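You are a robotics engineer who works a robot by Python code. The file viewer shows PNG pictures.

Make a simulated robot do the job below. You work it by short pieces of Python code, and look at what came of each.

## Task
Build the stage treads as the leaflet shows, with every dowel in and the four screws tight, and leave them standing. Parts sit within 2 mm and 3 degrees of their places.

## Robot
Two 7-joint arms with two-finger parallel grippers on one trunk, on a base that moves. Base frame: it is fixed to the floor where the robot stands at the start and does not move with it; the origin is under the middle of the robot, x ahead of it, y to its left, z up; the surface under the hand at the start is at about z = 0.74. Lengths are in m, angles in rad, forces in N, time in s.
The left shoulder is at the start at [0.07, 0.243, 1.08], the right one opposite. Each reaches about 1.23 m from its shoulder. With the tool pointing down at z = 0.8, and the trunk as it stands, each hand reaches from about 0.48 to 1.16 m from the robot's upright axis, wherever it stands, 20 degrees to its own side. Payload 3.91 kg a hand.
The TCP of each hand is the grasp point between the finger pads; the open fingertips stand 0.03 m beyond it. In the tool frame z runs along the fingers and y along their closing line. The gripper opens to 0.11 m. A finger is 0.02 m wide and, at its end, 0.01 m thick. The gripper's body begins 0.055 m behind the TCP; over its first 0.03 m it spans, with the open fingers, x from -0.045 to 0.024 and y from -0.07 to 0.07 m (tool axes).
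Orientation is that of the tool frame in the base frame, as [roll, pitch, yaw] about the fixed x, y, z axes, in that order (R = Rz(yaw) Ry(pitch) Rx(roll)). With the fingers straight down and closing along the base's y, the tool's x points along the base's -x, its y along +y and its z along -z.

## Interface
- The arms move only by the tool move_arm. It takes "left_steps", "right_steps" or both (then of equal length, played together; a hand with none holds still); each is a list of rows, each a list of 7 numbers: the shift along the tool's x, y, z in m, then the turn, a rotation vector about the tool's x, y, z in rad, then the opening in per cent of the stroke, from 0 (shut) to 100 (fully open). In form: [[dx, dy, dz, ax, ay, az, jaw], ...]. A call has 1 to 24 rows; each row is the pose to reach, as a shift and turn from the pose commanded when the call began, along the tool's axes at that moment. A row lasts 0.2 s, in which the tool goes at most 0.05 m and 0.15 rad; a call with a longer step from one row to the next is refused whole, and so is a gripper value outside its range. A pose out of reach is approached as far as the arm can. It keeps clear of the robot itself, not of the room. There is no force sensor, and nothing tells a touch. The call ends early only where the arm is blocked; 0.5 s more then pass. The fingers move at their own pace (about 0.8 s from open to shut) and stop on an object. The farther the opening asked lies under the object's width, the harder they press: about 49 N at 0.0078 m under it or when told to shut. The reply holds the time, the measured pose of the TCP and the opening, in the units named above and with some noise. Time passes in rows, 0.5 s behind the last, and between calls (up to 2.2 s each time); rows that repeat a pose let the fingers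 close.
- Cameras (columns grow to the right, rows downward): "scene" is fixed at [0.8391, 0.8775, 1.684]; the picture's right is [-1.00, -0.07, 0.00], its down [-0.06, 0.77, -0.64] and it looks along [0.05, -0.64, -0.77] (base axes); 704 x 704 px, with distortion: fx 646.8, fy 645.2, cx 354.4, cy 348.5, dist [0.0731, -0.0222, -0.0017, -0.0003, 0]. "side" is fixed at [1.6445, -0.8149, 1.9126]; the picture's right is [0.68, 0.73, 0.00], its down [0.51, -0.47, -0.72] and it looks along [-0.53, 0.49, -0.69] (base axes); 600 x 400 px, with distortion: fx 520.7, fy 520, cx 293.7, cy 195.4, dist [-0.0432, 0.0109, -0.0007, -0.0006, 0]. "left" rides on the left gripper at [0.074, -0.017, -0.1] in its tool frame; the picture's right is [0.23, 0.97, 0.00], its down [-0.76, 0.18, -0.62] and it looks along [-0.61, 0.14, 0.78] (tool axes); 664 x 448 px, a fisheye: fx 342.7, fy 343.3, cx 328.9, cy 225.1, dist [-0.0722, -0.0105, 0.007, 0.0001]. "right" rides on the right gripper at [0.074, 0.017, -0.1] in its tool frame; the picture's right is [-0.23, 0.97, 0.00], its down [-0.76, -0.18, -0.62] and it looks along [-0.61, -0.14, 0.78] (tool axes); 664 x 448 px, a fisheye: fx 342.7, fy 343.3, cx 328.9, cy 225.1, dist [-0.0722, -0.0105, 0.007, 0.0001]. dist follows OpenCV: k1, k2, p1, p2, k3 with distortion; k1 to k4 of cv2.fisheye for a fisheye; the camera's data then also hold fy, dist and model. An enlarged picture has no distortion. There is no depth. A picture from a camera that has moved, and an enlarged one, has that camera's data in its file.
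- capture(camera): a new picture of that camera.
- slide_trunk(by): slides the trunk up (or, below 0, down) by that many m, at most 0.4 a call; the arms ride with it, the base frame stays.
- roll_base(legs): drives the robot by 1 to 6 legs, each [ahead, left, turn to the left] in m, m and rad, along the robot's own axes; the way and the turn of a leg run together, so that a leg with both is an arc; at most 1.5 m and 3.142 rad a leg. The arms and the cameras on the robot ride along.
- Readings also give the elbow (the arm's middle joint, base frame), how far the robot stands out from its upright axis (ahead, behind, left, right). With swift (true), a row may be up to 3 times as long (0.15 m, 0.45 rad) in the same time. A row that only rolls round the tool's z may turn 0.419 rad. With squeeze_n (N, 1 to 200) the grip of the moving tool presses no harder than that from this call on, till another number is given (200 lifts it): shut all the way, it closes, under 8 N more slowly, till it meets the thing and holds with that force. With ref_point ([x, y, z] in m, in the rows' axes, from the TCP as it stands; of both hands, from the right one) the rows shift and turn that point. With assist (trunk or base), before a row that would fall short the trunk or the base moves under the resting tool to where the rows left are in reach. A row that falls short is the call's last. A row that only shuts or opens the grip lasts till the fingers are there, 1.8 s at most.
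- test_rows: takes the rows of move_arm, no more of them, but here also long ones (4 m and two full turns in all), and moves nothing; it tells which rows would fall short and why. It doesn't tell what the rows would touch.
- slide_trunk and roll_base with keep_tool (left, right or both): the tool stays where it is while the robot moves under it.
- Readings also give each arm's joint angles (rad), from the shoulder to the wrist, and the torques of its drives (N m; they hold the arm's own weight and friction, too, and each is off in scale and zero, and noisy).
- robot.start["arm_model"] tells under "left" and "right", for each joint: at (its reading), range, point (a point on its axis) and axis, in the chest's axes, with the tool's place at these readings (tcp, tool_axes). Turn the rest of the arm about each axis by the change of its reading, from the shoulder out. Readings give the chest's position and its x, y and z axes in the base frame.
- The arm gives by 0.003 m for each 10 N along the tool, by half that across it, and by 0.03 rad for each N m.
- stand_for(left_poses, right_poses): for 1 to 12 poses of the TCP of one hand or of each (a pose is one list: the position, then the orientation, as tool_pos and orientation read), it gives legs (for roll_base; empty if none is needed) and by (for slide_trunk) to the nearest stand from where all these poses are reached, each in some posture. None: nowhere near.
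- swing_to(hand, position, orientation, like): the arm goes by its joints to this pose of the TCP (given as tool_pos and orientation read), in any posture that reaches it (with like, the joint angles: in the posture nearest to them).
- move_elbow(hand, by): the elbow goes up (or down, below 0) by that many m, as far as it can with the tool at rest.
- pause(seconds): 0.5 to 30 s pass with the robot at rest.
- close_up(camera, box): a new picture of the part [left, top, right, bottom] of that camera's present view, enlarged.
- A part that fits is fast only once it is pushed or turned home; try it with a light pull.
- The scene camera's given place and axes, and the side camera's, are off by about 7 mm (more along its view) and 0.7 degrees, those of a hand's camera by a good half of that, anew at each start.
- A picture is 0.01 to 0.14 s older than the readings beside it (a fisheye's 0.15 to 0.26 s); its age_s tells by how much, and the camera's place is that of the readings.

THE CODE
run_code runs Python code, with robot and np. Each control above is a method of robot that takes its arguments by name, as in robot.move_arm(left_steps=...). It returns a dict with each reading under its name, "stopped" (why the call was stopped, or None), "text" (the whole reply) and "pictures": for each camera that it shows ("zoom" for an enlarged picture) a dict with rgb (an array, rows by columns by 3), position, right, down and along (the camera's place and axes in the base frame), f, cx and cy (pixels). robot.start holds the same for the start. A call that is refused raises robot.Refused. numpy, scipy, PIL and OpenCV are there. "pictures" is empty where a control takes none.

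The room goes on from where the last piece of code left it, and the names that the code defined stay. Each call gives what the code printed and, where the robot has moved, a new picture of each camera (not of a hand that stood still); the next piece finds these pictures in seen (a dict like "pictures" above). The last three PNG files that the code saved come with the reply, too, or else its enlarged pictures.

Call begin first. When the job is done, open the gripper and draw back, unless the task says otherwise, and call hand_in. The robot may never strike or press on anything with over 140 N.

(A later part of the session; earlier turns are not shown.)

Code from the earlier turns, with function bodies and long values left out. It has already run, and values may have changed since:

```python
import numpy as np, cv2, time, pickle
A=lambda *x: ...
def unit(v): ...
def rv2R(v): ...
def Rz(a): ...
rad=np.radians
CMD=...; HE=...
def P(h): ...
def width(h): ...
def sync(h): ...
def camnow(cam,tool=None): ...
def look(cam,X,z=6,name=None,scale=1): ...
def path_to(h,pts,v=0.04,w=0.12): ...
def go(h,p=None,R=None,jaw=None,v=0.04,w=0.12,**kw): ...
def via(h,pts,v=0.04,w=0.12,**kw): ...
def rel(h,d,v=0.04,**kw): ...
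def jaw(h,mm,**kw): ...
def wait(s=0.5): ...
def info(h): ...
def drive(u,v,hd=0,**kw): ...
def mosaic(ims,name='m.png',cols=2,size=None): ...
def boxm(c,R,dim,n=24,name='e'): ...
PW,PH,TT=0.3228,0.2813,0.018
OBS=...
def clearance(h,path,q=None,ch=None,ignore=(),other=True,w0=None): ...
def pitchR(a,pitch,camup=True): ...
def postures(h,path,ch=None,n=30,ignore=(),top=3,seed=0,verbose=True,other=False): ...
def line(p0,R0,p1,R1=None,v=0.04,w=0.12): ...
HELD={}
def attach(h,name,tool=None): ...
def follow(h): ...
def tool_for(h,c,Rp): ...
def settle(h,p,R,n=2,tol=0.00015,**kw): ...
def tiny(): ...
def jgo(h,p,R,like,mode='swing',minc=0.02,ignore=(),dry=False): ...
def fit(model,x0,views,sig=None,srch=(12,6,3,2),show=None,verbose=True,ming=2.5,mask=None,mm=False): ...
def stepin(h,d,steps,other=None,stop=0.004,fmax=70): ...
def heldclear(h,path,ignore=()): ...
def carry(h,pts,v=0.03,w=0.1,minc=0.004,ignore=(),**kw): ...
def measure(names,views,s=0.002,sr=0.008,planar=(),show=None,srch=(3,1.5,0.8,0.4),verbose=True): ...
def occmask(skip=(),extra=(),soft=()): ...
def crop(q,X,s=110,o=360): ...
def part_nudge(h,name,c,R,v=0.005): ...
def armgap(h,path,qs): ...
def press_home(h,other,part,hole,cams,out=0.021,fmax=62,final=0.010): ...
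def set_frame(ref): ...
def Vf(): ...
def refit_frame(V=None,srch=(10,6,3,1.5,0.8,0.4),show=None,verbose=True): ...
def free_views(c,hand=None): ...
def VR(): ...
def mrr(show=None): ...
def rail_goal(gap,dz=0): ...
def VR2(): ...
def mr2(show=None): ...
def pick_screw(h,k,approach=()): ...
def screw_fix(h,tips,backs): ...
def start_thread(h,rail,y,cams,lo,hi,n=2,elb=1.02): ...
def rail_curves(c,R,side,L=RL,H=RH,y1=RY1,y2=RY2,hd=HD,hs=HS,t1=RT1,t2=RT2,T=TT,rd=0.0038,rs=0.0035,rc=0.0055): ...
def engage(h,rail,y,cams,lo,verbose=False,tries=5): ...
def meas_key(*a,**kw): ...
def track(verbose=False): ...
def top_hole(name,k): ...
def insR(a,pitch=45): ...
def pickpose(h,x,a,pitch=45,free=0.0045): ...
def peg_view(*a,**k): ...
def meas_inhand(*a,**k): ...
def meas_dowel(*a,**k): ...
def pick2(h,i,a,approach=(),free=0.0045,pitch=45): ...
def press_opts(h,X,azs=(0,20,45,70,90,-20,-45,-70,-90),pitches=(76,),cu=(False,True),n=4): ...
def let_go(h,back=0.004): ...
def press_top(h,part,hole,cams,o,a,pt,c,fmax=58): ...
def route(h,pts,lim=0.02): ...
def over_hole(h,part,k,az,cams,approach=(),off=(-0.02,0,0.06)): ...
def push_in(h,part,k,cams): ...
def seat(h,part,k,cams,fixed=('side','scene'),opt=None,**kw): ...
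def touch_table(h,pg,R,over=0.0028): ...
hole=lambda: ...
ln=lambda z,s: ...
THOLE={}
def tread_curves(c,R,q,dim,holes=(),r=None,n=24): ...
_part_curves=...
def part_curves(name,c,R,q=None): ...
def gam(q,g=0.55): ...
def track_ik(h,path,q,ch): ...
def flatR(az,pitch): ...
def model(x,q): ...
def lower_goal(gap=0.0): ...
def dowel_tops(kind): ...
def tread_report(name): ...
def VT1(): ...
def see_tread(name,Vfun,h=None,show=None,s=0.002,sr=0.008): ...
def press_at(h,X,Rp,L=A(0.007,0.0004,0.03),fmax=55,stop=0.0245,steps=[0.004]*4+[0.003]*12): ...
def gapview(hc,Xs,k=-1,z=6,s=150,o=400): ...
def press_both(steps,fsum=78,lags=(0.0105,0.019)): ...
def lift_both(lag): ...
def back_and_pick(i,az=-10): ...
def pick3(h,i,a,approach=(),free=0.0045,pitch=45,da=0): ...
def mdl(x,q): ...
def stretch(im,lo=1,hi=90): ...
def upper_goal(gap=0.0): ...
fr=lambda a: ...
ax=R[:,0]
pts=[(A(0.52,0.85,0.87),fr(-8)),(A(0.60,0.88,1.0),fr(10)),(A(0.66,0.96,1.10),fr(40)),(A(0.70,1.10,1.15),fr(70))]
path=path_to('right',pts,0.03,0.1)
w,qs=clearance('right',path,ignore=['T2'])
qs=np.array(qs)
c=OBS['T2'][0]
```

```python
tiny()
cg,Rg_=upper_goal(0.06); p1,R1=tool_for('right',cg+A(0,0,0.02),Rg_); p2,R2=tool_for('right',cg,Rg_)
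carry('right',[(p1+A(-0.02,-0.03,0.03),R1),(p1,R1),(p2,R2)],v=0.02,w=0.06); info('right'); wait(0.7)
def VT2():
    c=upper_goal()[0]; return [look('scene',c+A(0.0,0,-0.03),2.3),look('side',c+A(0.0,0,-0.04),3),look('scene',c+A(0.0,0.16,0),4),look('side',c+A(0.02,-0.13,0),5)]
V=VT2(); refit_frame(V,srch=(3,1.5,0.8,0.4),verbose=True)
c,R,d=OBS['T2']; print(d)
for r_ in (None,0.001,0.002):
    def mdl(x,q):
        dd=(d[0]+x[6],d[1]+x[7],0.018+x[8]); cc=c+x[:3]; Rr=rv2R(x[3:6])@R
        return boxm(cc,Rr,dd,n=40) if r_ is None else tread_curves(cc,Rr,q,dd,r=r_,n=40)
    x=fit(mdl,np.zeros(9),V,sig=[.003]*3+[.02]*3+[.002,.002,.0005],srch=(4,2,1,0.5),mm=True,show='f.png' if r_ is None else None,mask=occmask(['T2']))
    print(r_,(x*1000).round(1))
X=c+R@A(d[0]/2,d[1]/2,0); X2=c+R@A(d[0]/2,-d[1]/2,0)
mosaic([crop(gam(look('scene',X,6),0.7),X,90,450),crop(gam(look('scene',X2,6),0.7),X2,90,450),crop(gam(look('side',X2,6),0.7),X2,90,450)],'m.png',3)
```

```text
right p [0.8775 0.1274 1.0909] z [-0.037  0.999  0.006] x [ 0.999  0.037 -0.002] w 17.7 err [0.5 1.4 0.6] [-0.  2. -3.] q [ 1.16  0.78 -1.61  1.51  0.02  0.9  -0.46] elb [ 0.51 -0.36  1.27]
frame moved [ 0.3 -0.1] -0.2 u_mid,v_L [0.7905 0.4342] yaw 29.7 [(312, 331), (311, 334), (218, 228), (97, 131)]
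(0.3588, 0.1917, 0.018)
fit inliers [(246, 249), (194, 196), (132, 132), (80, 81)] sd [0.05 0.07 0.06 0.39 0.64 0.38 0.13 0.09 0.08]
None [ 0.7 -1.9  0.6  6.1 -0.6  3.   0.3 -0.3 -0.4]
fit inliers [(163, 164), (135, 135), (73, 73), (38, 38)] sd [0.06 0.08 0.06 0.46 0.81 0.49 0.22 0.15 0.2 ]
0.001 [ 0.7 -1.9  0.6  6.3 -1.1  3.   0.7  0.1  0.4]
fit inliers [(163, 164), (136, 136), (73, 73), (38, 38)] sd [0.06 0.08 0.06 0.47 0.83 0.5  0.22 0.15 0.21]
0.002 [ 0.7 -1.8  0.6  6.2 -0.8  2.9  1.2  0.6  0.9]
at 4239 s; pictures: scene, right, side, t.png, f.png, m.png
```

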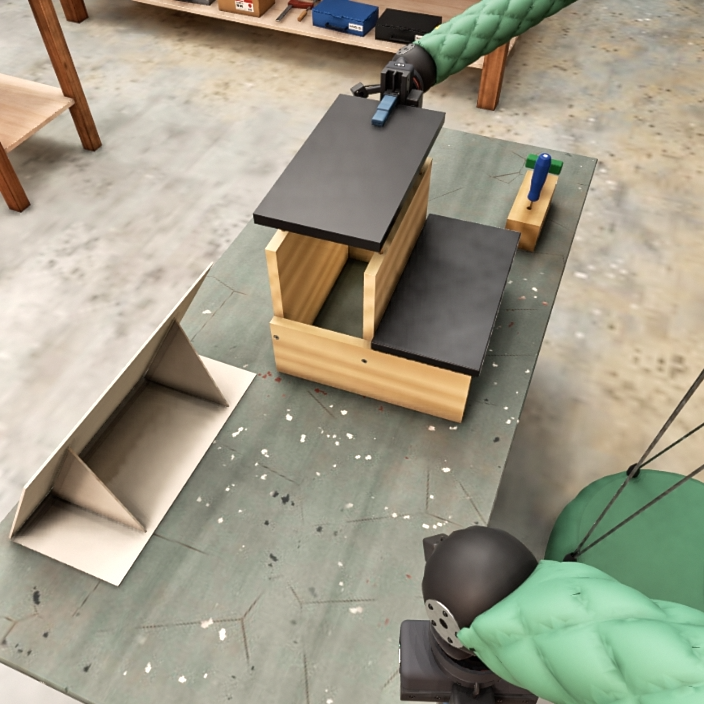

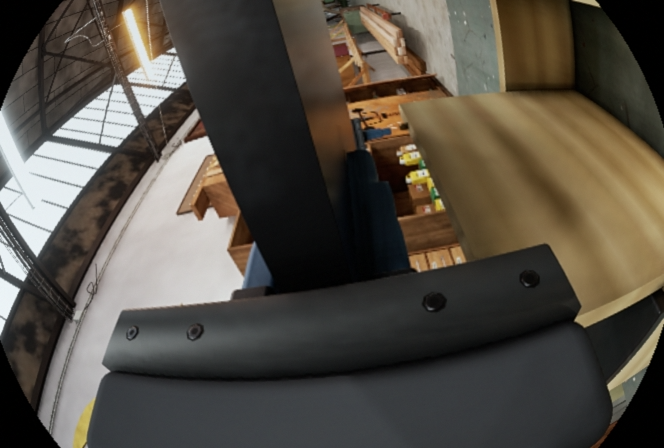

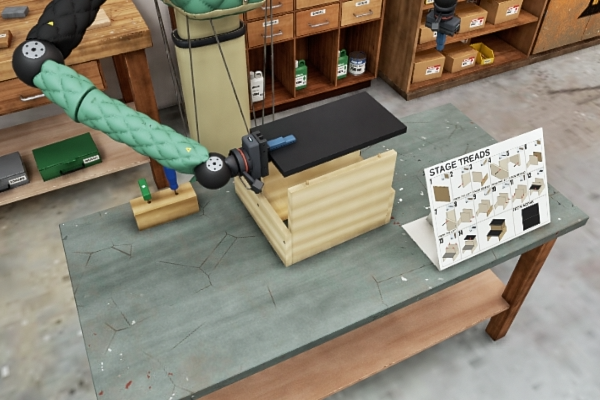

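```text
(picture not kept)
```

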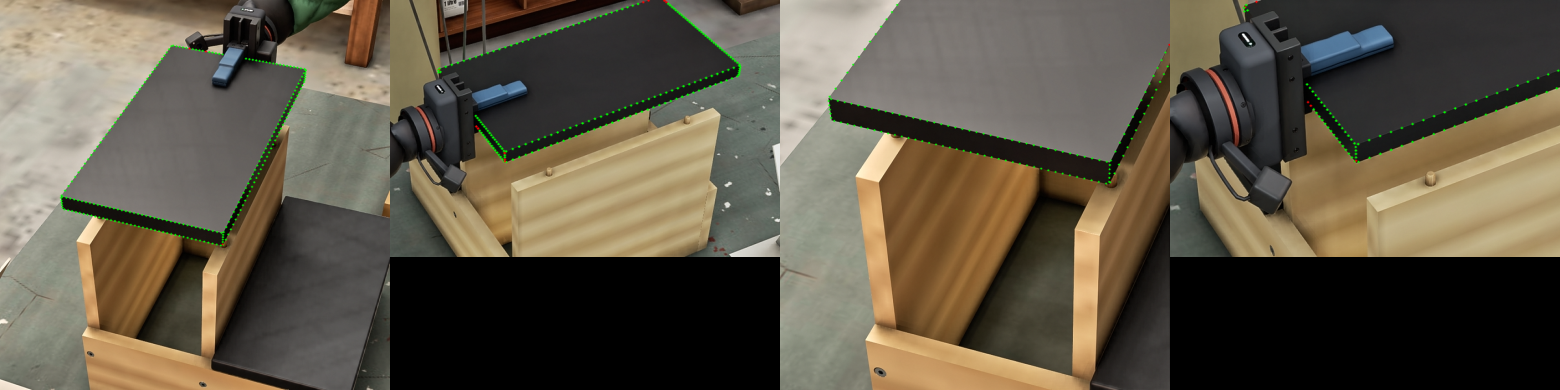

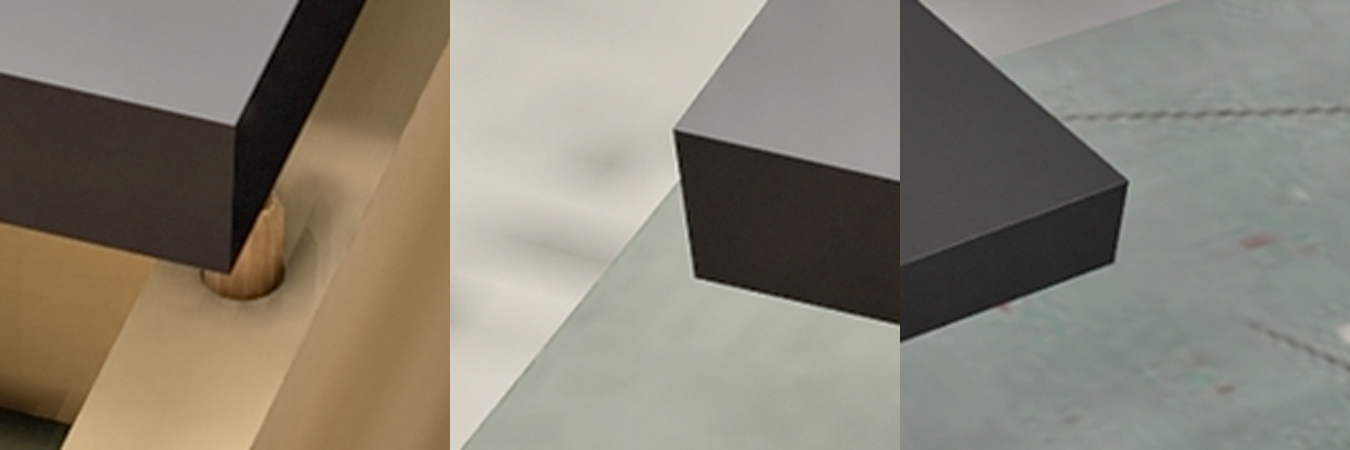

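```python
tiny()
def part_curves(name,c,R,q=None):
    if name=='T2': return boxm(c,R,OBS[name][2],n=90 if (q is not None and q['cam'] in HE) else 36)
    if name[0]=='T' and q is not None: return tread_curves(c,R,q,OBS[name][2],THOLE.get(name,()),n=90 if q['cam'] in HE else 30)
    return _part_curves(name,c,R,q)
see_tread('T2',VT2,'right',s=0.003,sr=0.01)
part_nudge('right','T2',*upper_goal(0.025),v=0.008); e=see_tread('T2',VT2,'right')
for k in range(4):
    part_nudge('right','T2',*upper_goal(0.0102+0.004),v=0.004); e=see_tread('T2',VT2,'right',show='f.png')
    if np.abs(e[:,:2]).max()<0.55 and np.ptp(e[:,2])<1.3: break
info('right')
```

```text
[(309, 330), (315, 332), (219, 229), (99, 130)] [(223, 224), (177, 179), (119, 120), (72, 74)] hole-dowel [ 1.4 -0.5 50.8] [ 1.5 -0.5 52.1] [ 1.2 -0.2 50.5] [ 1.4 -0.2 51.8]
[(234, 256), (269, 304), (164, 181), (71, 107)] [(224, 224), (187, 189), (125, 126), (84, 86)] hole-dowel [ 0.7 -2.  16.4] [ 0.8 -2.  16.6] [ 0.6 -1.7 16.1] [ 0.8 -1.7 16.3]
[(220, 233), (211, 246), (154, 161), (34, 62)] [(224, 225), (187, 189), (126, 127), (89, 91)] hole-dowel [-0.6 -0.8  4.1] [-1.7 -0.9  3.5] [-0.8  0.3  4.9] [-1.8  0.3  4.3]
[(217, 231), (207, 242), (152, 161), (31, 58)] [(223, 224), (185, 188), (128, 129), (88, 90)] hole-dowel [0.1 0.5 3.7] [1.1 0.6 3.9] [-0.1  0.1  3.9] [1.  0.1 4.1]
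[(218, 236), (207, 242), (151, 161), (34, 60)] [(224, 225), (187, 189), (127, 128), (88, 90)] hole-dowel [-0.2  0.6  5. ] [-0.5  0.6  4.5] [-0.4  1.1  4.4] [-0.6  1.1  3.9]
[(219, 237), (203, 237), (152, 162), (33, 57)] [(224, 225), (185, 188), (127, 128), (89, 91)] hole-dowel [-0.  -0.1  3.5] [-0.1 -0.2  4.3] [-0.2  0.3  3.7] [-0.2  0.3  4.5]
right p [0.8761 0.126  1.0434] z [-0.038  0.999  0.006] x [0.999 0.038 0.002] w 17.7 err [-0.1 -1.3  0.2] [ 3. -1. -3.] q [ 1.11  0.75 -1.61  1.45  0.02  0.93 -0.51] elb [ 0.52 -0.35  1.25]
at 4250 s; pictures: scene, right, side, t.png, f.png
```

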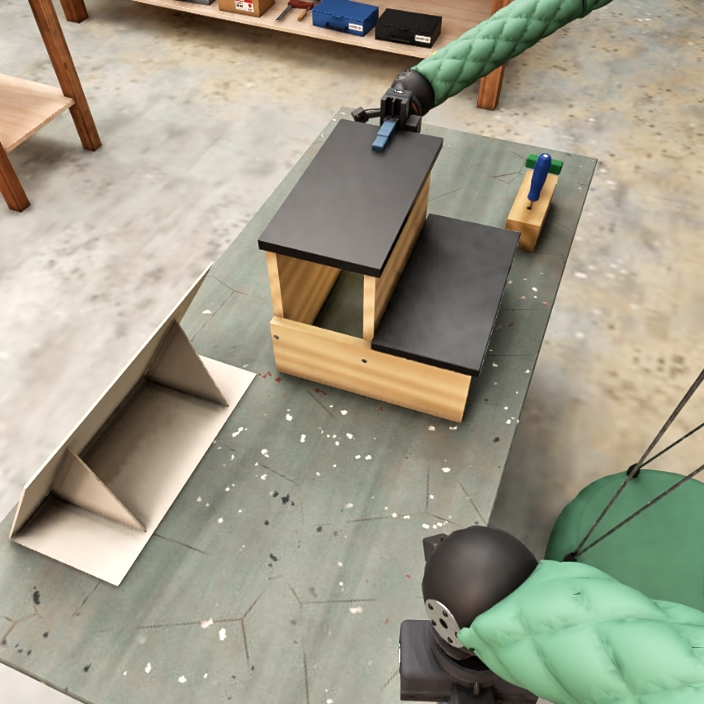

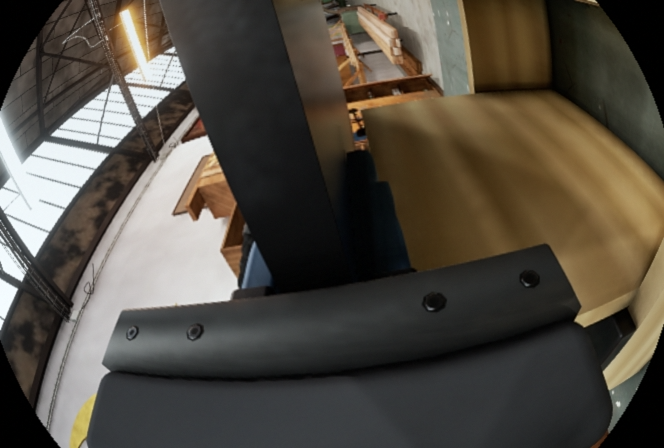

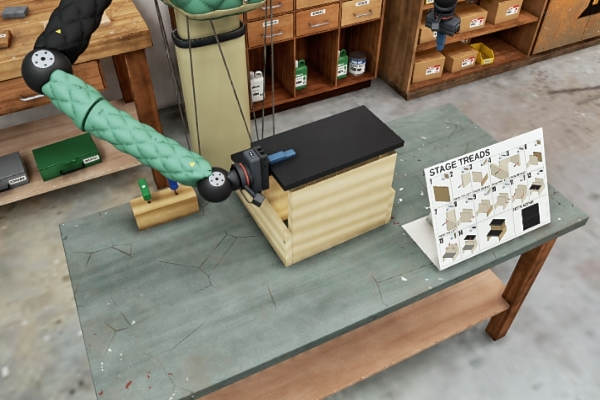

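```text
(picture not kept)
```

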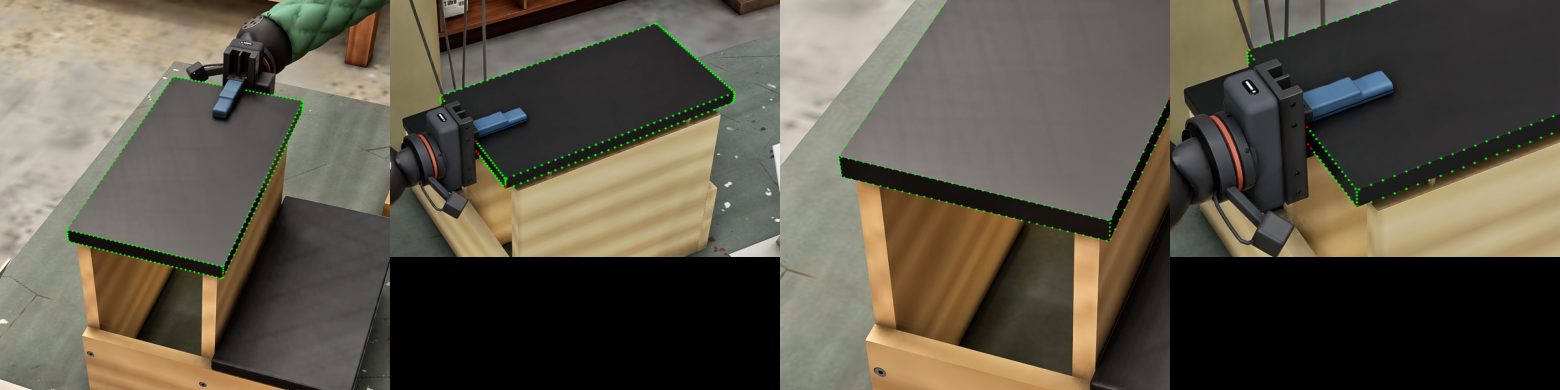

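```python
tiny()
adv,lag=stepin('right',[0,0,-1],[0.0015]*3+[0.002]*6,stop=0.006,fmax=20); follow('right'); e=see_tread('T2',VT2,'right',show='f.png'); info('right')
```

```text
cmd:adv 1.5:0.0(1N) 3.0:2.7(1N) 4.5:3.4(0N) 6.5:5.6(3N) 8.5:6.8(8N) 10.5:6.6(11N) 12.5:7.6(17N) 14.5:8.1(17N) lateral [-0.8 -1.1  0. ]
[(212, 234), (187, 218), (154, 160), (21, 46)] [(224, 225), (185, 188), (128, 129), (90, 92)] hole-dowel [-0.5 -0.2 -5.4] [-0.1 -0.2 -2.8] [-0.7 -0.2 -5.2] [-0.2 -0.2 -2.7]
right p [0.8768 0.1266 1.0346] z [-0.039  0.999  0.011] x [0.999 0.039 0.001] w 17.7 err [ 0.7 -0.7  5.9] [ 8. -0. -2.] q [ 1.09  0.74 -1.61  1.42  0.02  0.95 -0.52] elb [ 0.52 -0.35  1.24]
at 4258 s; pictures: scene, right, side, t.png, f.png
```

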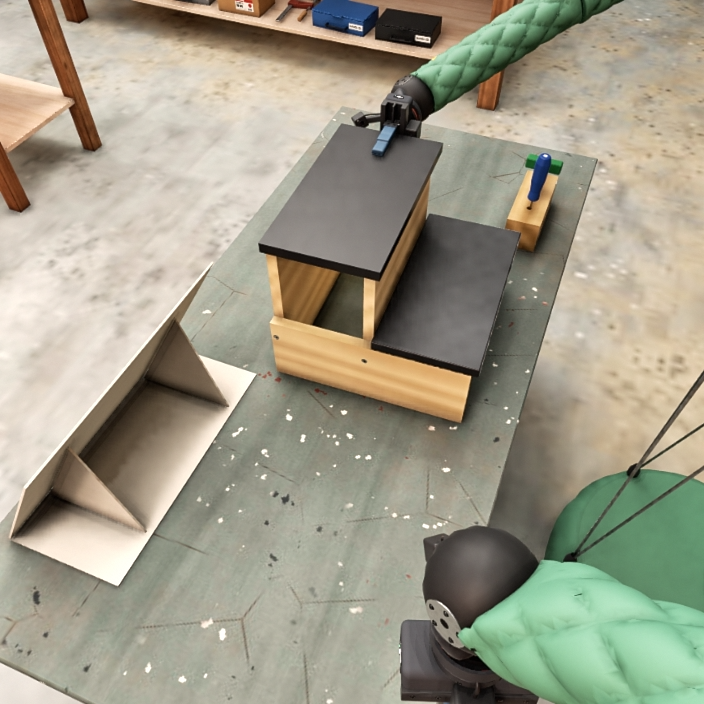

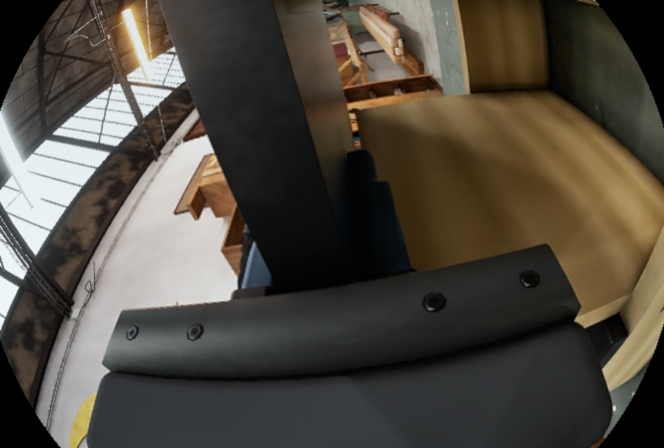

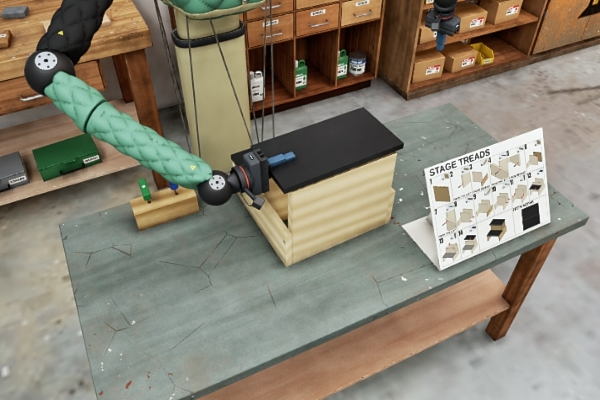

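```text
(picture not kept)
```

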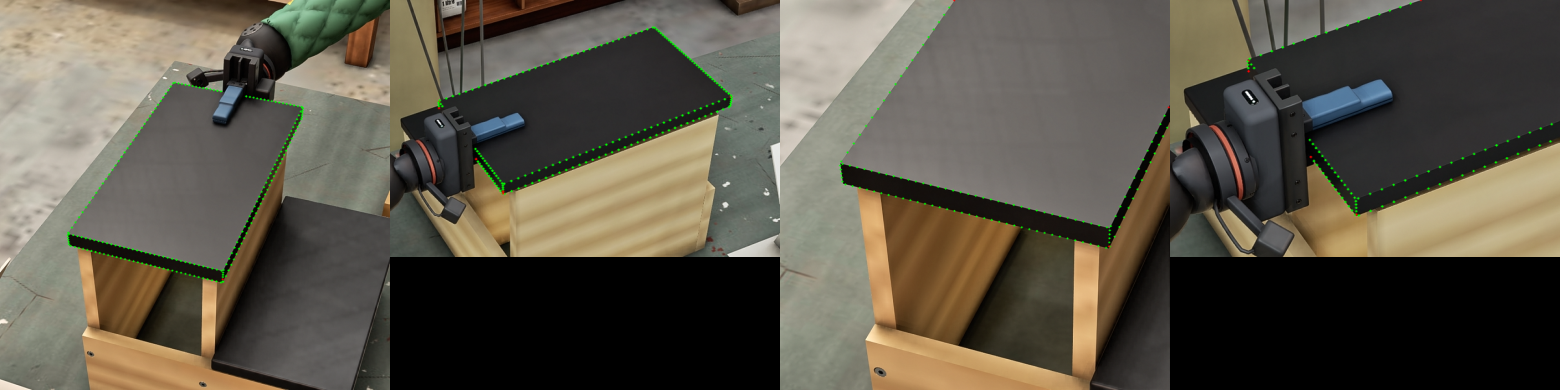

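```python
tiny()
rel('right',[0,0,0.0045],v=0.005,safe=False); jaw('right',36,safe=False); HELD.pop('right'); sync('right')
xb=OBS['T2'][1][:,0]; rel('right',-xb*0.11*A(1,1,0),v=0.015,safe=False); rel('right',[-0.03,-0.03,0.10],v=0.03,safe=False)
e=see_tread('T2',VT2); info('right'); info('left')
D=dowel_tops('T2'); print(D)
for h,ks in (('left',(1,3)),('right',(0,2))):
  for a in ((-20,0) if h=='left' else (20,0)):
   for cu in (False,True):
    Rp=pitchR(rad(a),82,cu); path=[(D[ks[0]]+A(0,0,0.09),Rp,0)]+line(D[ks[0]]+A(0,0,0.09),Rp,D[ks[0]]+A(0,0,0.04))+line(D[ks[0]]+A(0,0,0.04),Rp,D[ks[1]]+A(0,0,0.04))
    print(h,a,cu); postures(h,path,ignore=['T2'],top=2,n=20)
```

```text
[(225, 234), (282, 316), (145, 157), (113, 142)] [(230, 231), (218, 221), (129, 130), (122, 124)] hole-dowel [-0.8  0.  -5.4] [-0.3  0.  -5.2] [-1.  -0.1 -5.2] [-0.3 -0.  -5. ]
right p [ 0.8511 -0.0162  1.1327] z [-0.037  0.999  0.001] x [0.999 0.037 0.004] w 36.0 err [ 0.7 -1.5 -0.4] [0. 0. 0.] q [ 1.16  0.99 -1.56  1.56 -0.03  1.05 -0.39] elb [ 0.44 -0.44  1.31]
left p [0.5148 0.9192 1.0193] z [-0.063  0.16  -0.985] x [ 0.332 -0.927 -0.172] w 0.1 err [-1.   1.2 -0.3] [-2. -1. -0.] q [ 0.57  1.76 -1.2   2.08 -1.89  1.09 -0.72] elb [0.14 1.02 1.5 ]
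[[0.8011 0.1444 1.0305]
 [0.7926 0.3642 1.0305]
 [0.9629 0.1503 1.0305]
 [0.9543 0.3701 1.0305]]
left -20 False
 1.63 [ 1.57  0.75 -1.84  1.97 -1.78  1.25 -2.21] -> [ 1.51  0.6  -1.82  1.54 -1.7   1.18 -2.49] marg 0.51 j7 j6 1.18 clr 0.192 self 0.30 jump 0.09
 1.61 [ 1.35  0.77 -1.56  1.97 -1.88  1.42 -2.26] -> [ 1.34  0.62 -1.56  1.54 -1.84  1.33 -2.52] marg 0.48 j7 j6 1.33 clr 0.192 self 0.29 jump 0.09
left -20 True
 1.63 [ 1.5   0.76 -1.74  1.97  1.32 -1.31 -2.23] -> [ 1.45  0.61 -1.73  1.54  1.39 -1.23 -2.5 ] marg 0.50 j7 j6 1.23 clr 0.192 self 0.30 jump 0.09
 1.63 [ 1.45  0.76 -1.68  1.97 -1.84  1.34  0.91] -> [ 1.42  0.61 -1.68  1.54 -1.78  1.26  0.64] marg 0.53 j4 j6 1.26 clr 0.192 self 0.29 jump 0.09
left 0 False
 1.51 [ 1.83  0.64 -2.16  1.97 -1.69  1.06 -1.8 ] -> [ 1.71  0.52 -2.12  1.54 -1.56  1.02 -2.1 ] marg 0.38 j3 j6 1.01 clr 0.192 self 0.29 jump 0.09
 1.36 [ 0.94  0.67 -1.05  1.97 -2.12  1.77 -2.04] -> [ 1.02  0.53 -1.08  1.54 -2.16  1.64 -2.29] marg 0.22 j6 j6 1.64 clr 0.175 self 0.26 jump 0.09
left 0 True
 1.64 [ 1.41  0.75 -1.63  1.97 -1.88  1.42  1.26] -> [ 1.38  0.6  -1.63  1.54 -1.84  1.33  1.  ] marg 0.53 j4 j6 1.33 clr 0.192 self 0.29 jump 0.09
 1.63 [ 1.3   0.75 -1.49  1.97  1.21 -1.5  -1.91] -> [ 1.29  0.6  -1.5   1.54  1.23 -1.4  -2.17] marg 0.50 j6 j6 1.40 clr 0.192 self 0.29 jump 0.09
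right 20 False
 1.63 [ 1.49  0.68 -1.73  1.92  1.33 -1.31  0.92] -> [ 1.45  0.51 -1.72  1.49  1.4  -1.24  0.65] marg 0.57 j4 j6 1.24 clr 0.192 self 0.29 jump 0.09
 1.63 [ 1.58  0.67 -1.84  1.92 -1.77  1.23 -2.21] -> [ 1.52  0.5  -1.82  1.49 -1.68  1.18 -2.48] marg 0.52 j7 j6 1.18 clr 0.192 self 0.29 jump 0.09
right 20 True
 1.63 [ 1.65  0.65 -1.93  1.92  1.41 -1.17 -2.2 ] -> [ 1.57  0.49 -1.9   1.49  1.51 -1.13 -2.48] marg 0.52 j7 j6 1.12 clr 0.192 self 0.29 jump 0.09
 1.63 [ 1.44  0.69 -1.66  1.92 -1.84  1.35  0.9 ] -> [ 1.4   0.52 -1.65  1.49 -1.78  1.28  0.64] marg 0.57 j4 j6 1.28 clr 0.192 self 0.29 jump 0.09
right 0 False
 1.51 [ 1.83  0.55 -2.16  1.92 -1.65  1.04 -1.8 ] -> [ 1.7   0.42 -2.12  1.48 -1.52  1.02 -2.1 ] marg 0.38 j3 j6 1.00 clr 0.192 self 0.29 jump 0.09
 1.33 [ 0.95  0.58 -1.05  1.92 -2.14  1.79 -2.05] -> [ 1.03  0.44 -1.08  1.48 -2.18  1.65 -2.29] marg 0.20 j6 j6 1.65 clr 0.172 self 0.25 jump 0.09
right 0 True
 1.63 [ 1.38  0.67 -1.59  1.92 -1.89  1.44  1.25] -> [ 1.36  0.51 -1.59  1.48 -1.86  1.36  1.  ] marg 0.55 j6 j6 1.36 clr 0.192 self 0.29 jump 0.09
 1.61 [ 1.29  0.67 -1.48  1.92  1.2  -1.52 -1.92] -> [ 1.29  0.51 -1.48  1.48  1.22 -1.42 -2.17] marg 0.48 j6 j6 1.42 clr 0.192 self 0.28 jump 0.09
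at 4265 s; pictures: scene, right, side, t.png
```

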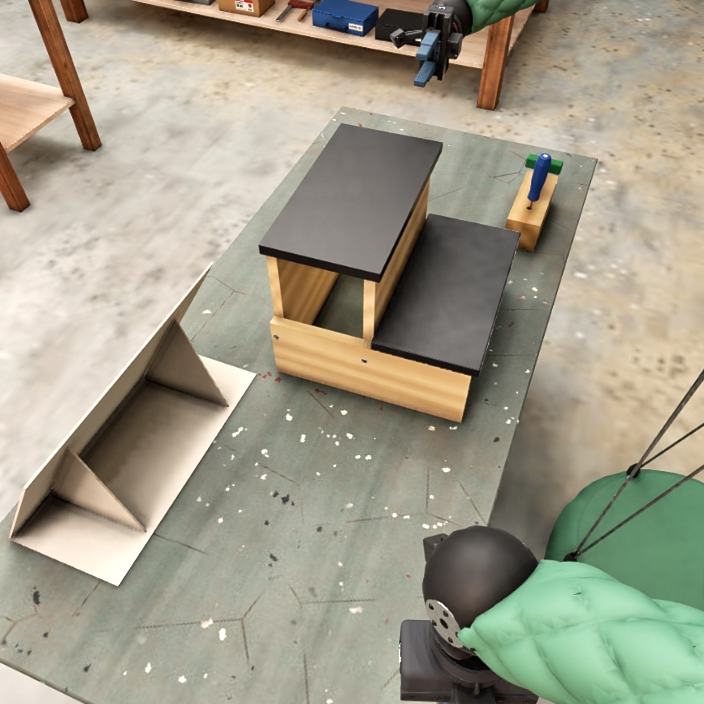

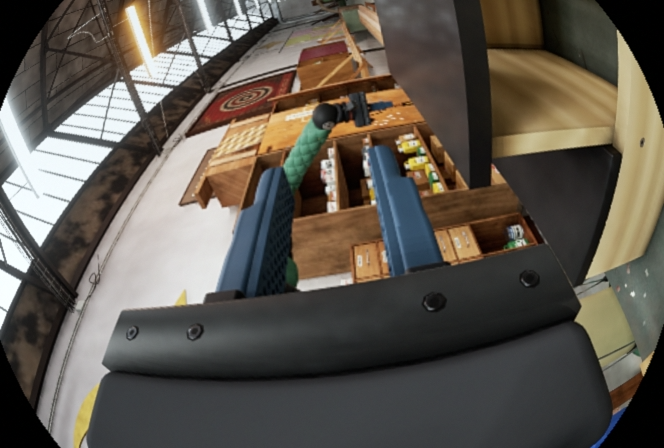

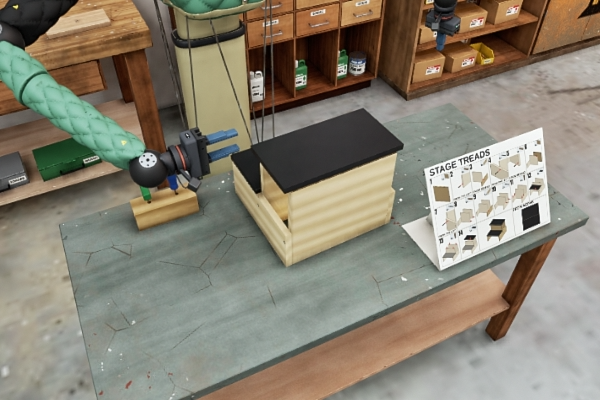

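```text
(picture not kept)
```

```python
tiny()
RpL=pitchR(rad(-10),84,True); RpR=pitchR(rad(10),84,True); Lt=A(-0.007,0.0,0.03)
jaw('right',0,safe=False)
rel('right',[-0.05,-0.08,0.06])
jgo('right',A(0.80,-0.05,1.18),RpR,[1.4,0.75,-1.6,1.92,-1.86,1.4,1.1],dry=True)
jgo('left',A(0.72,0.62,1.18),RpL,[1.3,1.1,-1.6,2.1,-1.88,1.3,1.1],dry=True)
jgo('right',A(0.80,-0.05,1.18),RpR,[1.4,0.75,-1.6,1.92,-1.86,1.4,1.1])
via('left',[(A(0.56,0.88,1.12),None)])
jgo('left',A(0.72,0.62,1.18),RpL,[1.3,1.1,-1.6,2.1,-1.88,1.3,1.1])
e=see_tread('T2',VT2)
def ttop(X):
    c,R,d=OBS['T2']; l=(A(X)-c)@R; return c+R@A(l[0],l[1],0.009)
def hover(h,X,Rp,gap=0.004):
    p=ttop(X)-Rp@Lt; via(h,[(A(P(h)[0],P(h)[1],max(P(h)[2],p[2]+0.035)),None),(p+A(0,0,0.035),Rp,0)]); sync(h); settle(h,p+A(0,0,0.03),Rp,1); go(h,CMD[h][0]-A(0,0,0.03-gap),v=0.012,safe=False); settle(h,p+A(0,0,gap),Rp,1)
D=dowel_tops('T2')
hover('right',(D[0]+D[2])/2,RpR); hover('left',(D[1]+D[3])/2,RpL); info('left'); info('right'); print(armgap() if False else '')
```

```text
[ 1.47  1.   -1.58  1.98 -1.73  1.44  0.8 ] 14 {}
[ 1.43  1.27 -1.56  2.14 -1.74  1.42  0.72] 10 {}
[(165, 189), (268, 312), (127, 129), (113, 145)] [(60, 60), (225, 228), (58, 61), (127, 129)] hole-dowel [-1.3  0.  -5.7] [-0.3  0.1 -5.3] [-1.5 -0.4 -5.3] [-0.4 -0.3 -4.9]
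left p [0.8767 0.3669 1.0773] z [ 0.111 -0.017 -0.994] x [ 0.98  -0.167  0.113] w 0.1 err [-1.6  1.1 -3.4] [-3. -5.  3.] q [ 1.34  0.7  -1.57  1.78 -1.87  1.4   0.95] elb [0.59 0.79 1.34]
right p [0.8868 0.1482 1.0779] z [ 0.111  0.016 -0.994] x [0.978 0.174 0.112] w 0.0 err [2.  0.8 2.8] [-1. -4.  3.] q [ 1.37  0.6  -1.6   1.71 -1.86  1.39  0.95] elb [ 0.6  -0.28  1.34]
at 4287 s; pictures: scene, right, left, side, t.png
```

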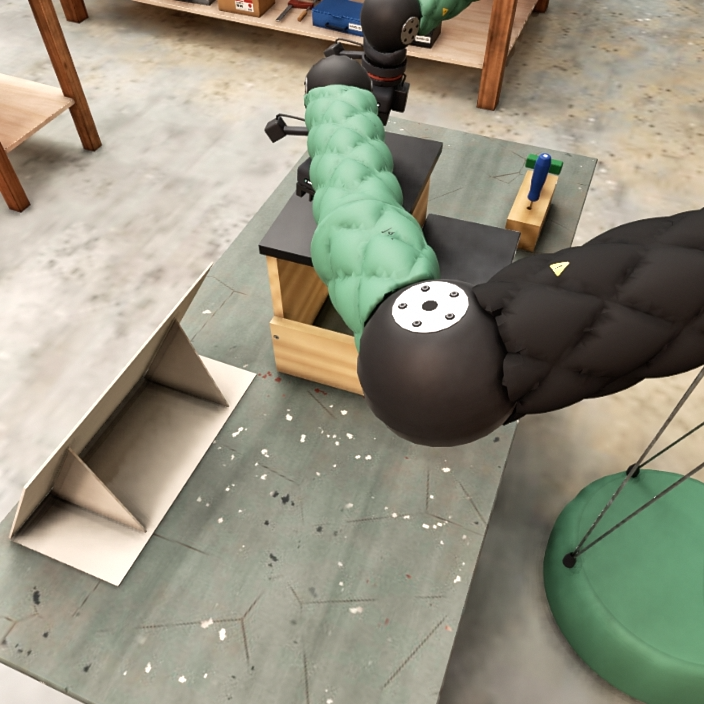

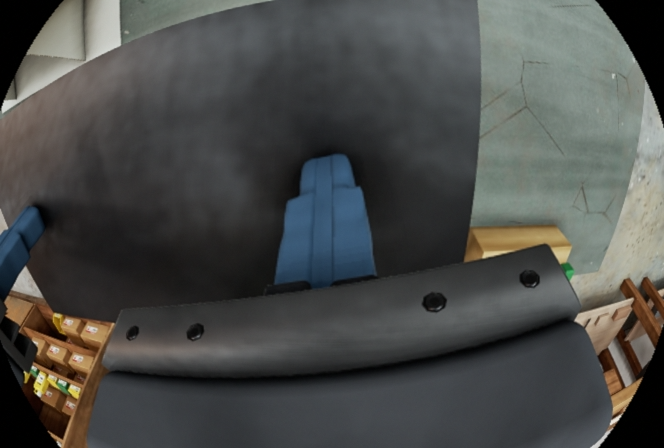

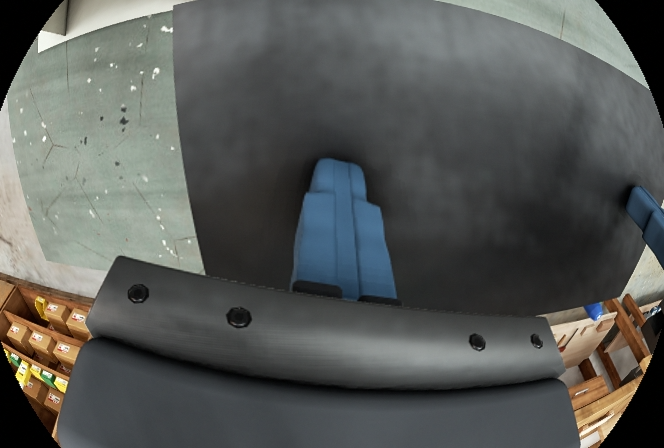

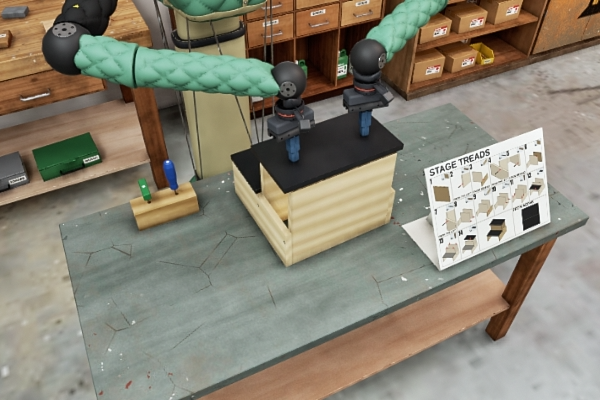

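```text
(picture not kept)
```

```python
tiny(); wait(0.5)
lag=press_both([(0.004,0.004)]*3+[(0.003,0.003)]*9, fsum=80, lags=(0.018,0.018)); lift_both(lag)
print(P('left'),P('right'))
rel('left',[0,0,0.03],safe=False); rel('right',[0,0,0.03],safe=False)
via('left',[(A(0.62,0.75,1.16),None)]); via('right',[(A(0.74,-0.12,1.16),None)])
OBS['T2']=(upper_goal(0.001)[0],upper_goal()[1],OBS['T2'][2]); e=see_tread('T2',VT2,show='f.png')
```

```text
L4:1.3(3) R4:2.8(2) | L8:1.3(7) R8:2.9(12) | L12:2.8(13) R12:3.6(20) | L15:3.5(19) R15:4.9(25) | L18:5.2(21) R18:5.9(27) | L21:4.3(26) R21:7.1(33) | L22:5.6(28) R24:7.2(36) | L24:5.8(29) R25:7.3(38)
[0.8786 0.367  1.0764] [0.8867 0.1493 1.0739]
[(184, 195), (267, 299), (123, 130), (110, 143)] [(230, 231), (221, 222), (130, 131), (125, 127)] hole-dowel [-0.8 -0.  -9.7] [-0.2  0.  -9.8] [-1.  -0.1 -9.5] [-0.2 -0.1 -9.6]
at 4303 s; pictures: scene, right, left, side, t.png, f.png
```

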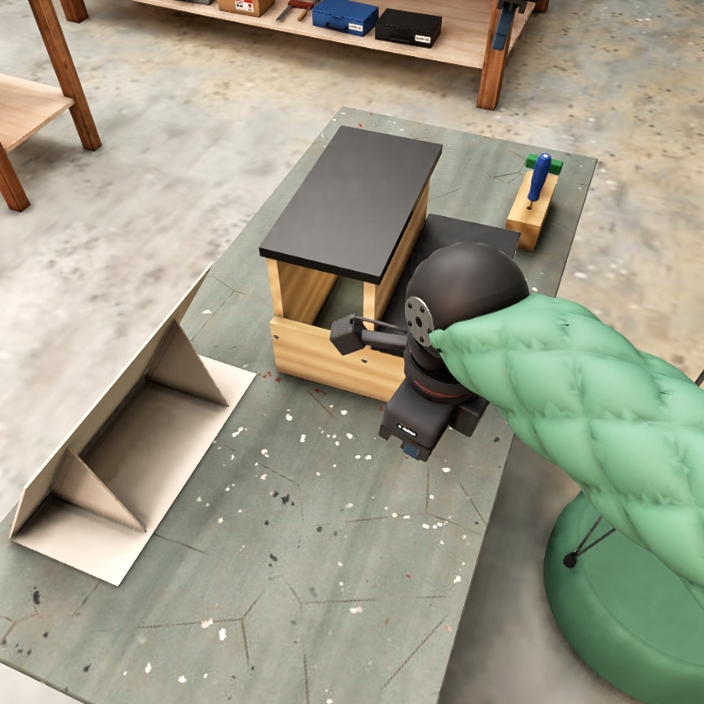

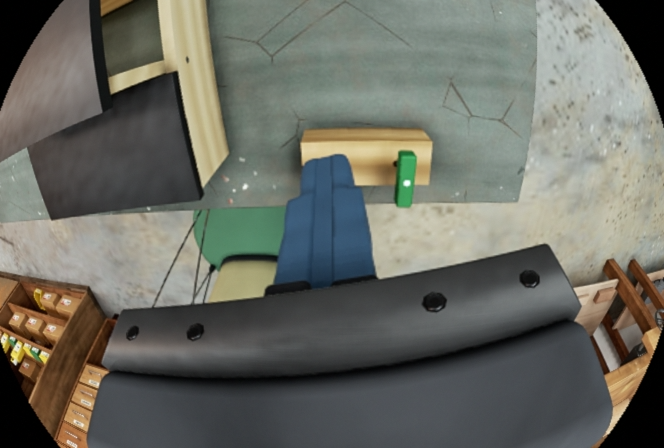

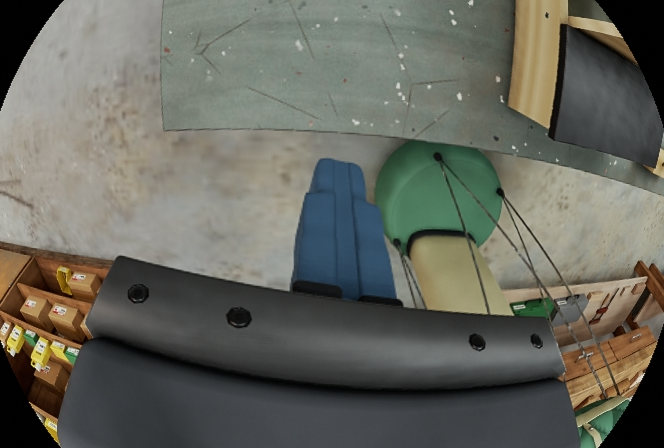

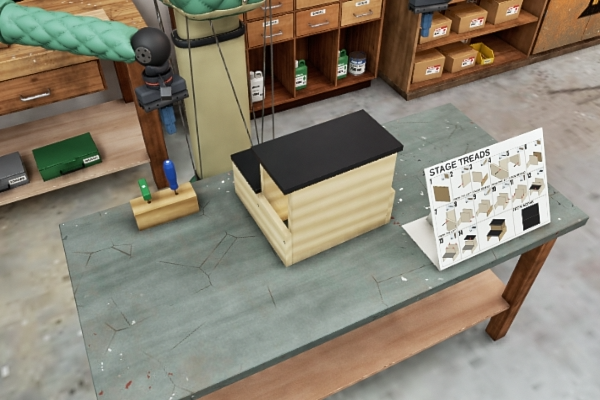

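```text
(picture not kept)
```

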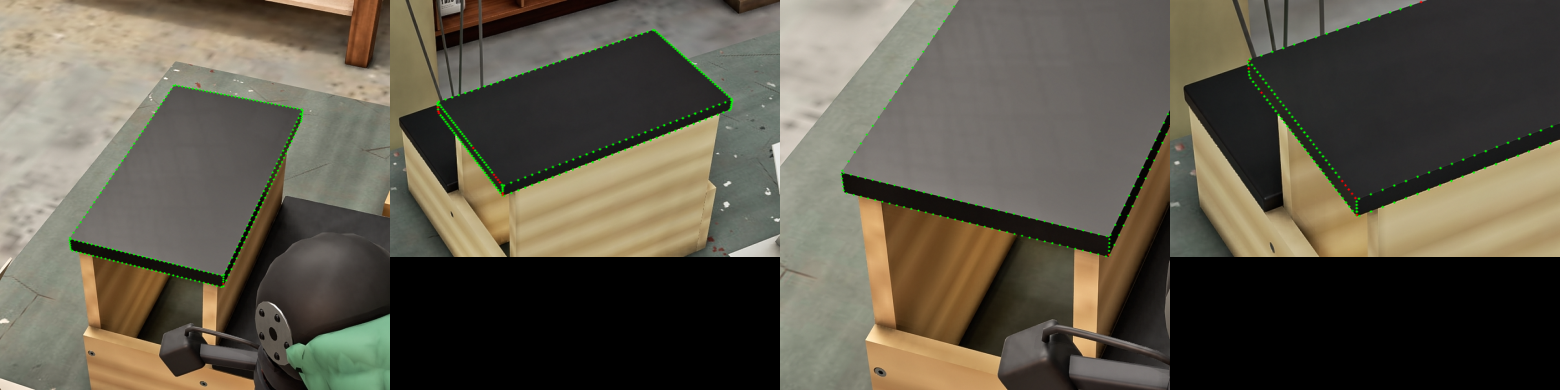

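```python
tiny()
D=dowel_tops('T2'); cT,RT_,_=OBS['T2']
def press1(h,X,Rp):
    hover(h,X,Rp,0.003); adv,lag=stepin(h,[0,0,-1],[0.004]*4+[0.003]*6,stop=0.023,fmax=56); rel(h,[0,0,lag+0.004],v=0.008,safe=False); rel(h,[0,0,0.035],v=0.02,safe=False)
inw=lambda X:X+unit((cT-X)@RT_[:,1]*RT_[:,1])*0.008
press1('left',inw(D[3]),RpL); press1('left',D[1],RpL); via('left',[(A(0.62,0.75,1.16),None)])
press1('right',inw(D[2]),RpR); press1('right',D[0],RpR); via('right',[(A(0.74,-0.12,1.16),None)])
e=see_tread('T2',VT2)
```

```text
cmd:adv 4.0:1.3(6N) 8.0:1.3(15N) 12.0:1.3(22N) 16.0:1.3(25N) 19.0:1.4(32N) 22.0:1.5(38N) 25.0:1.7(44N) lateral [-0.2 -2.1  0. ]
cmd:adv 4.0:1.5(7N) 8.0:1.6(15N) 12.0:1.6(19N) 16.0:1.7(24N) 19.0:1.7(33N) 22.0:1.8(41N) 25.0:1.8(48N) lateral [1.3 3.1 0. ]
cmd:adv 4.0:1.3(8N) 8.0:1.3(17N) 12.0:1.3(21N) 16.0:1.4(32N) 19.0:1.4(36N) 22.0:1.5(43N) 25.0:1.5(48N) lateral [1.8 0.1 0. ]
cmd:adv 4.0:3.9(7N) 8.0:4.0(16N) 12.0:4.0(25N) 16.0:4.0(34N) 19.0:4.1(41N) 22.0:4.1(47N) 25.0:4.2(56N) lateral [0.7 0.8 0. ]
[(140, 150), (267, 304), (115, 116), (119, 149)] [(203, 203), (222, 225), (103, 103), (127, 129)] hole-dowel [-0.9 -0.1 -9.7] [-0.2 -0.1 -9.8] [-1.  -0.3 -9.7] [-0.2 -0.2 -9.8]
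at 4352 s; pictures: scene, left, side, t.png
```

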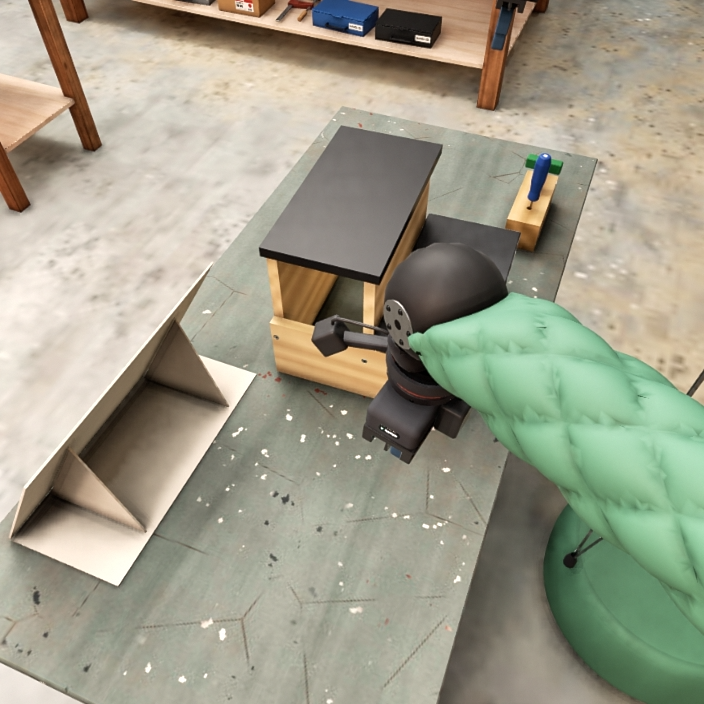

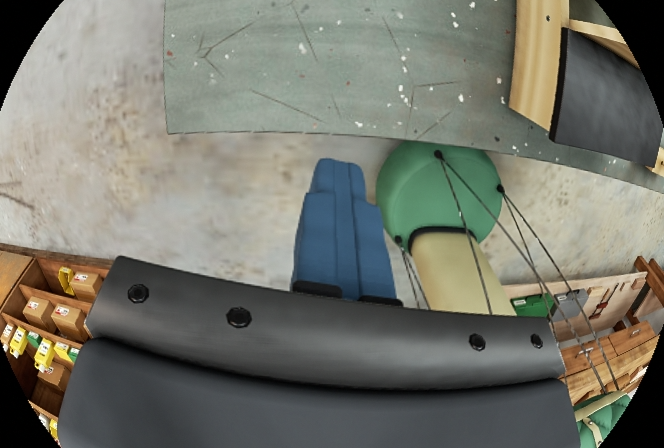

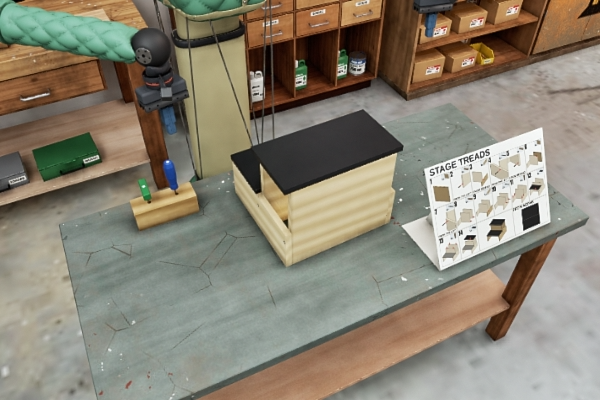

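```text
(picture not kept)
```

```python
tiny()
RoL=flatR(-85,0)@Rz(np.pi); RoR=flatR(88,0)
oL=postures('left',[(A(0.72,0.66,1.08),RoL,0)]+line(A(0.72,0.66,1.08),RoL,A(0.80,0.53,1.0))+line(A(0.80,0.53,1.0),RoL,A(0.82,0.53,0.84)),top=3)
oR=postures('right',[(A(0.80,-0.10,1.12),RoR,0)]+line(A(0.80,-0.10,1.12),RoR,A(0.82,-0.01,1.0))+line(A(0.82,-0.01,1.0),RoR,A(0.86,-0.02,0.85)),top=3)
jgo('left',A(0.72,0.66,1.08),RoL,oL[0][1],dry=True); jgo('right',A(0.80,-0.10,1.12),RoR,oR[0][1],dry=True)
```

```text
1.59 [ 0.02  0.77  0.02  1.68  2.33 -1.41  0.12] -> [ 0.26  0.48 -0.26  1.18  2.13 -1.44 -0.2 ] marg 0.53 j5 j6 1.32 clr 0.055 self 0.15 jump 0.09
 1.59 [ 1.35  1.3  -2.01  1.68  0.19  1.14  2.43] -> [ 1.04  0.81 -1.96  1.19  0.36  1.19  2.21] marg 0.55 j3 j6 1.02 clr 0.054 self 0.28 jump 0.09
 1.46 [ 0.75  1.31 -1.27  1.68 -0.03  1.12  2.62] -> [ 0.69  0.83 -1.32  1.18 -0.11  1.15  2.48] marg 0.37 j7 j6 0.99 clr 0.054 self 0.25 jump 0.09
 1.27 [ 1.68  1.02 -2.37  1.6  -2.7  -1.15 -0.79] -> [ 1.21  0.64 -2.27  1.07 -2.56 -1.3  -0.99] marg 0.15 j5 j6 1.10 clr 0.065 self 0.29 jump 0.13
 1.26 [ 1.7   1.   -2.41  1.6   0.47  1.16  2.33] -> [ 1.22  0.63 -2.3   1.07  0.61  1.31  2.14] marg 0.15 j3 j6 1.11 clr 0.065 self 0.29 jump 0.13
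 1.09 [ 0.81  1.1  -1.15  1.6  -0.2   1.1   2.85] -> [ 0.71  0.71 -1.22  1.07 -0.27  1.23  2.6 ] marg 0.15 j7 j6 1.02 clr 0.038 self 0.25 jump 0.13
[ 0.01  0.78  0.03  1.7   2.33 -1.4   0.13] 39 {}
[ 1.7   1.03 -2.38  1.63 -2.71 -1.14 -0.79] 23 {}
at 4352 s; pictures: t.png
```

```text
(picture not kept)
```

```python
tiny()
jgo('left',A(0.72,0.68,1.10),RoL,oL[1][1]); via('left',[(A(0.80,0.53,1.0),RoL)])
jgo('right',A(0.80,-0.14,1.14),RoR,[1.5,1.1,-2.1,1.6,-2.8,-1.12,-0.7]); via('right',[(A(0.84,-0.01,1.0),RoR)])
ends=lambda s:[OBS[n][0]+OBS[n][1][:,0]*np.sign(OBS[n][1][1,0])*s*PW/2+A(0,0,PH/2) for n in('P2','P1')]
print(camnow('left')['position'],camnow('right')['position'])
ims=gapview('left',ends(1),k=-1,s=200,o=390)+gapview('right',ends(-1),k=1,s=200,o=390); mosaic(ims,'m.png',4)
```

```text
[0.7157 0.6209 1.0232] [ 0.7613 -0.1089  1.0161]
at 4365 s; pictures: scene, right, left, side, t.png, m.png
```

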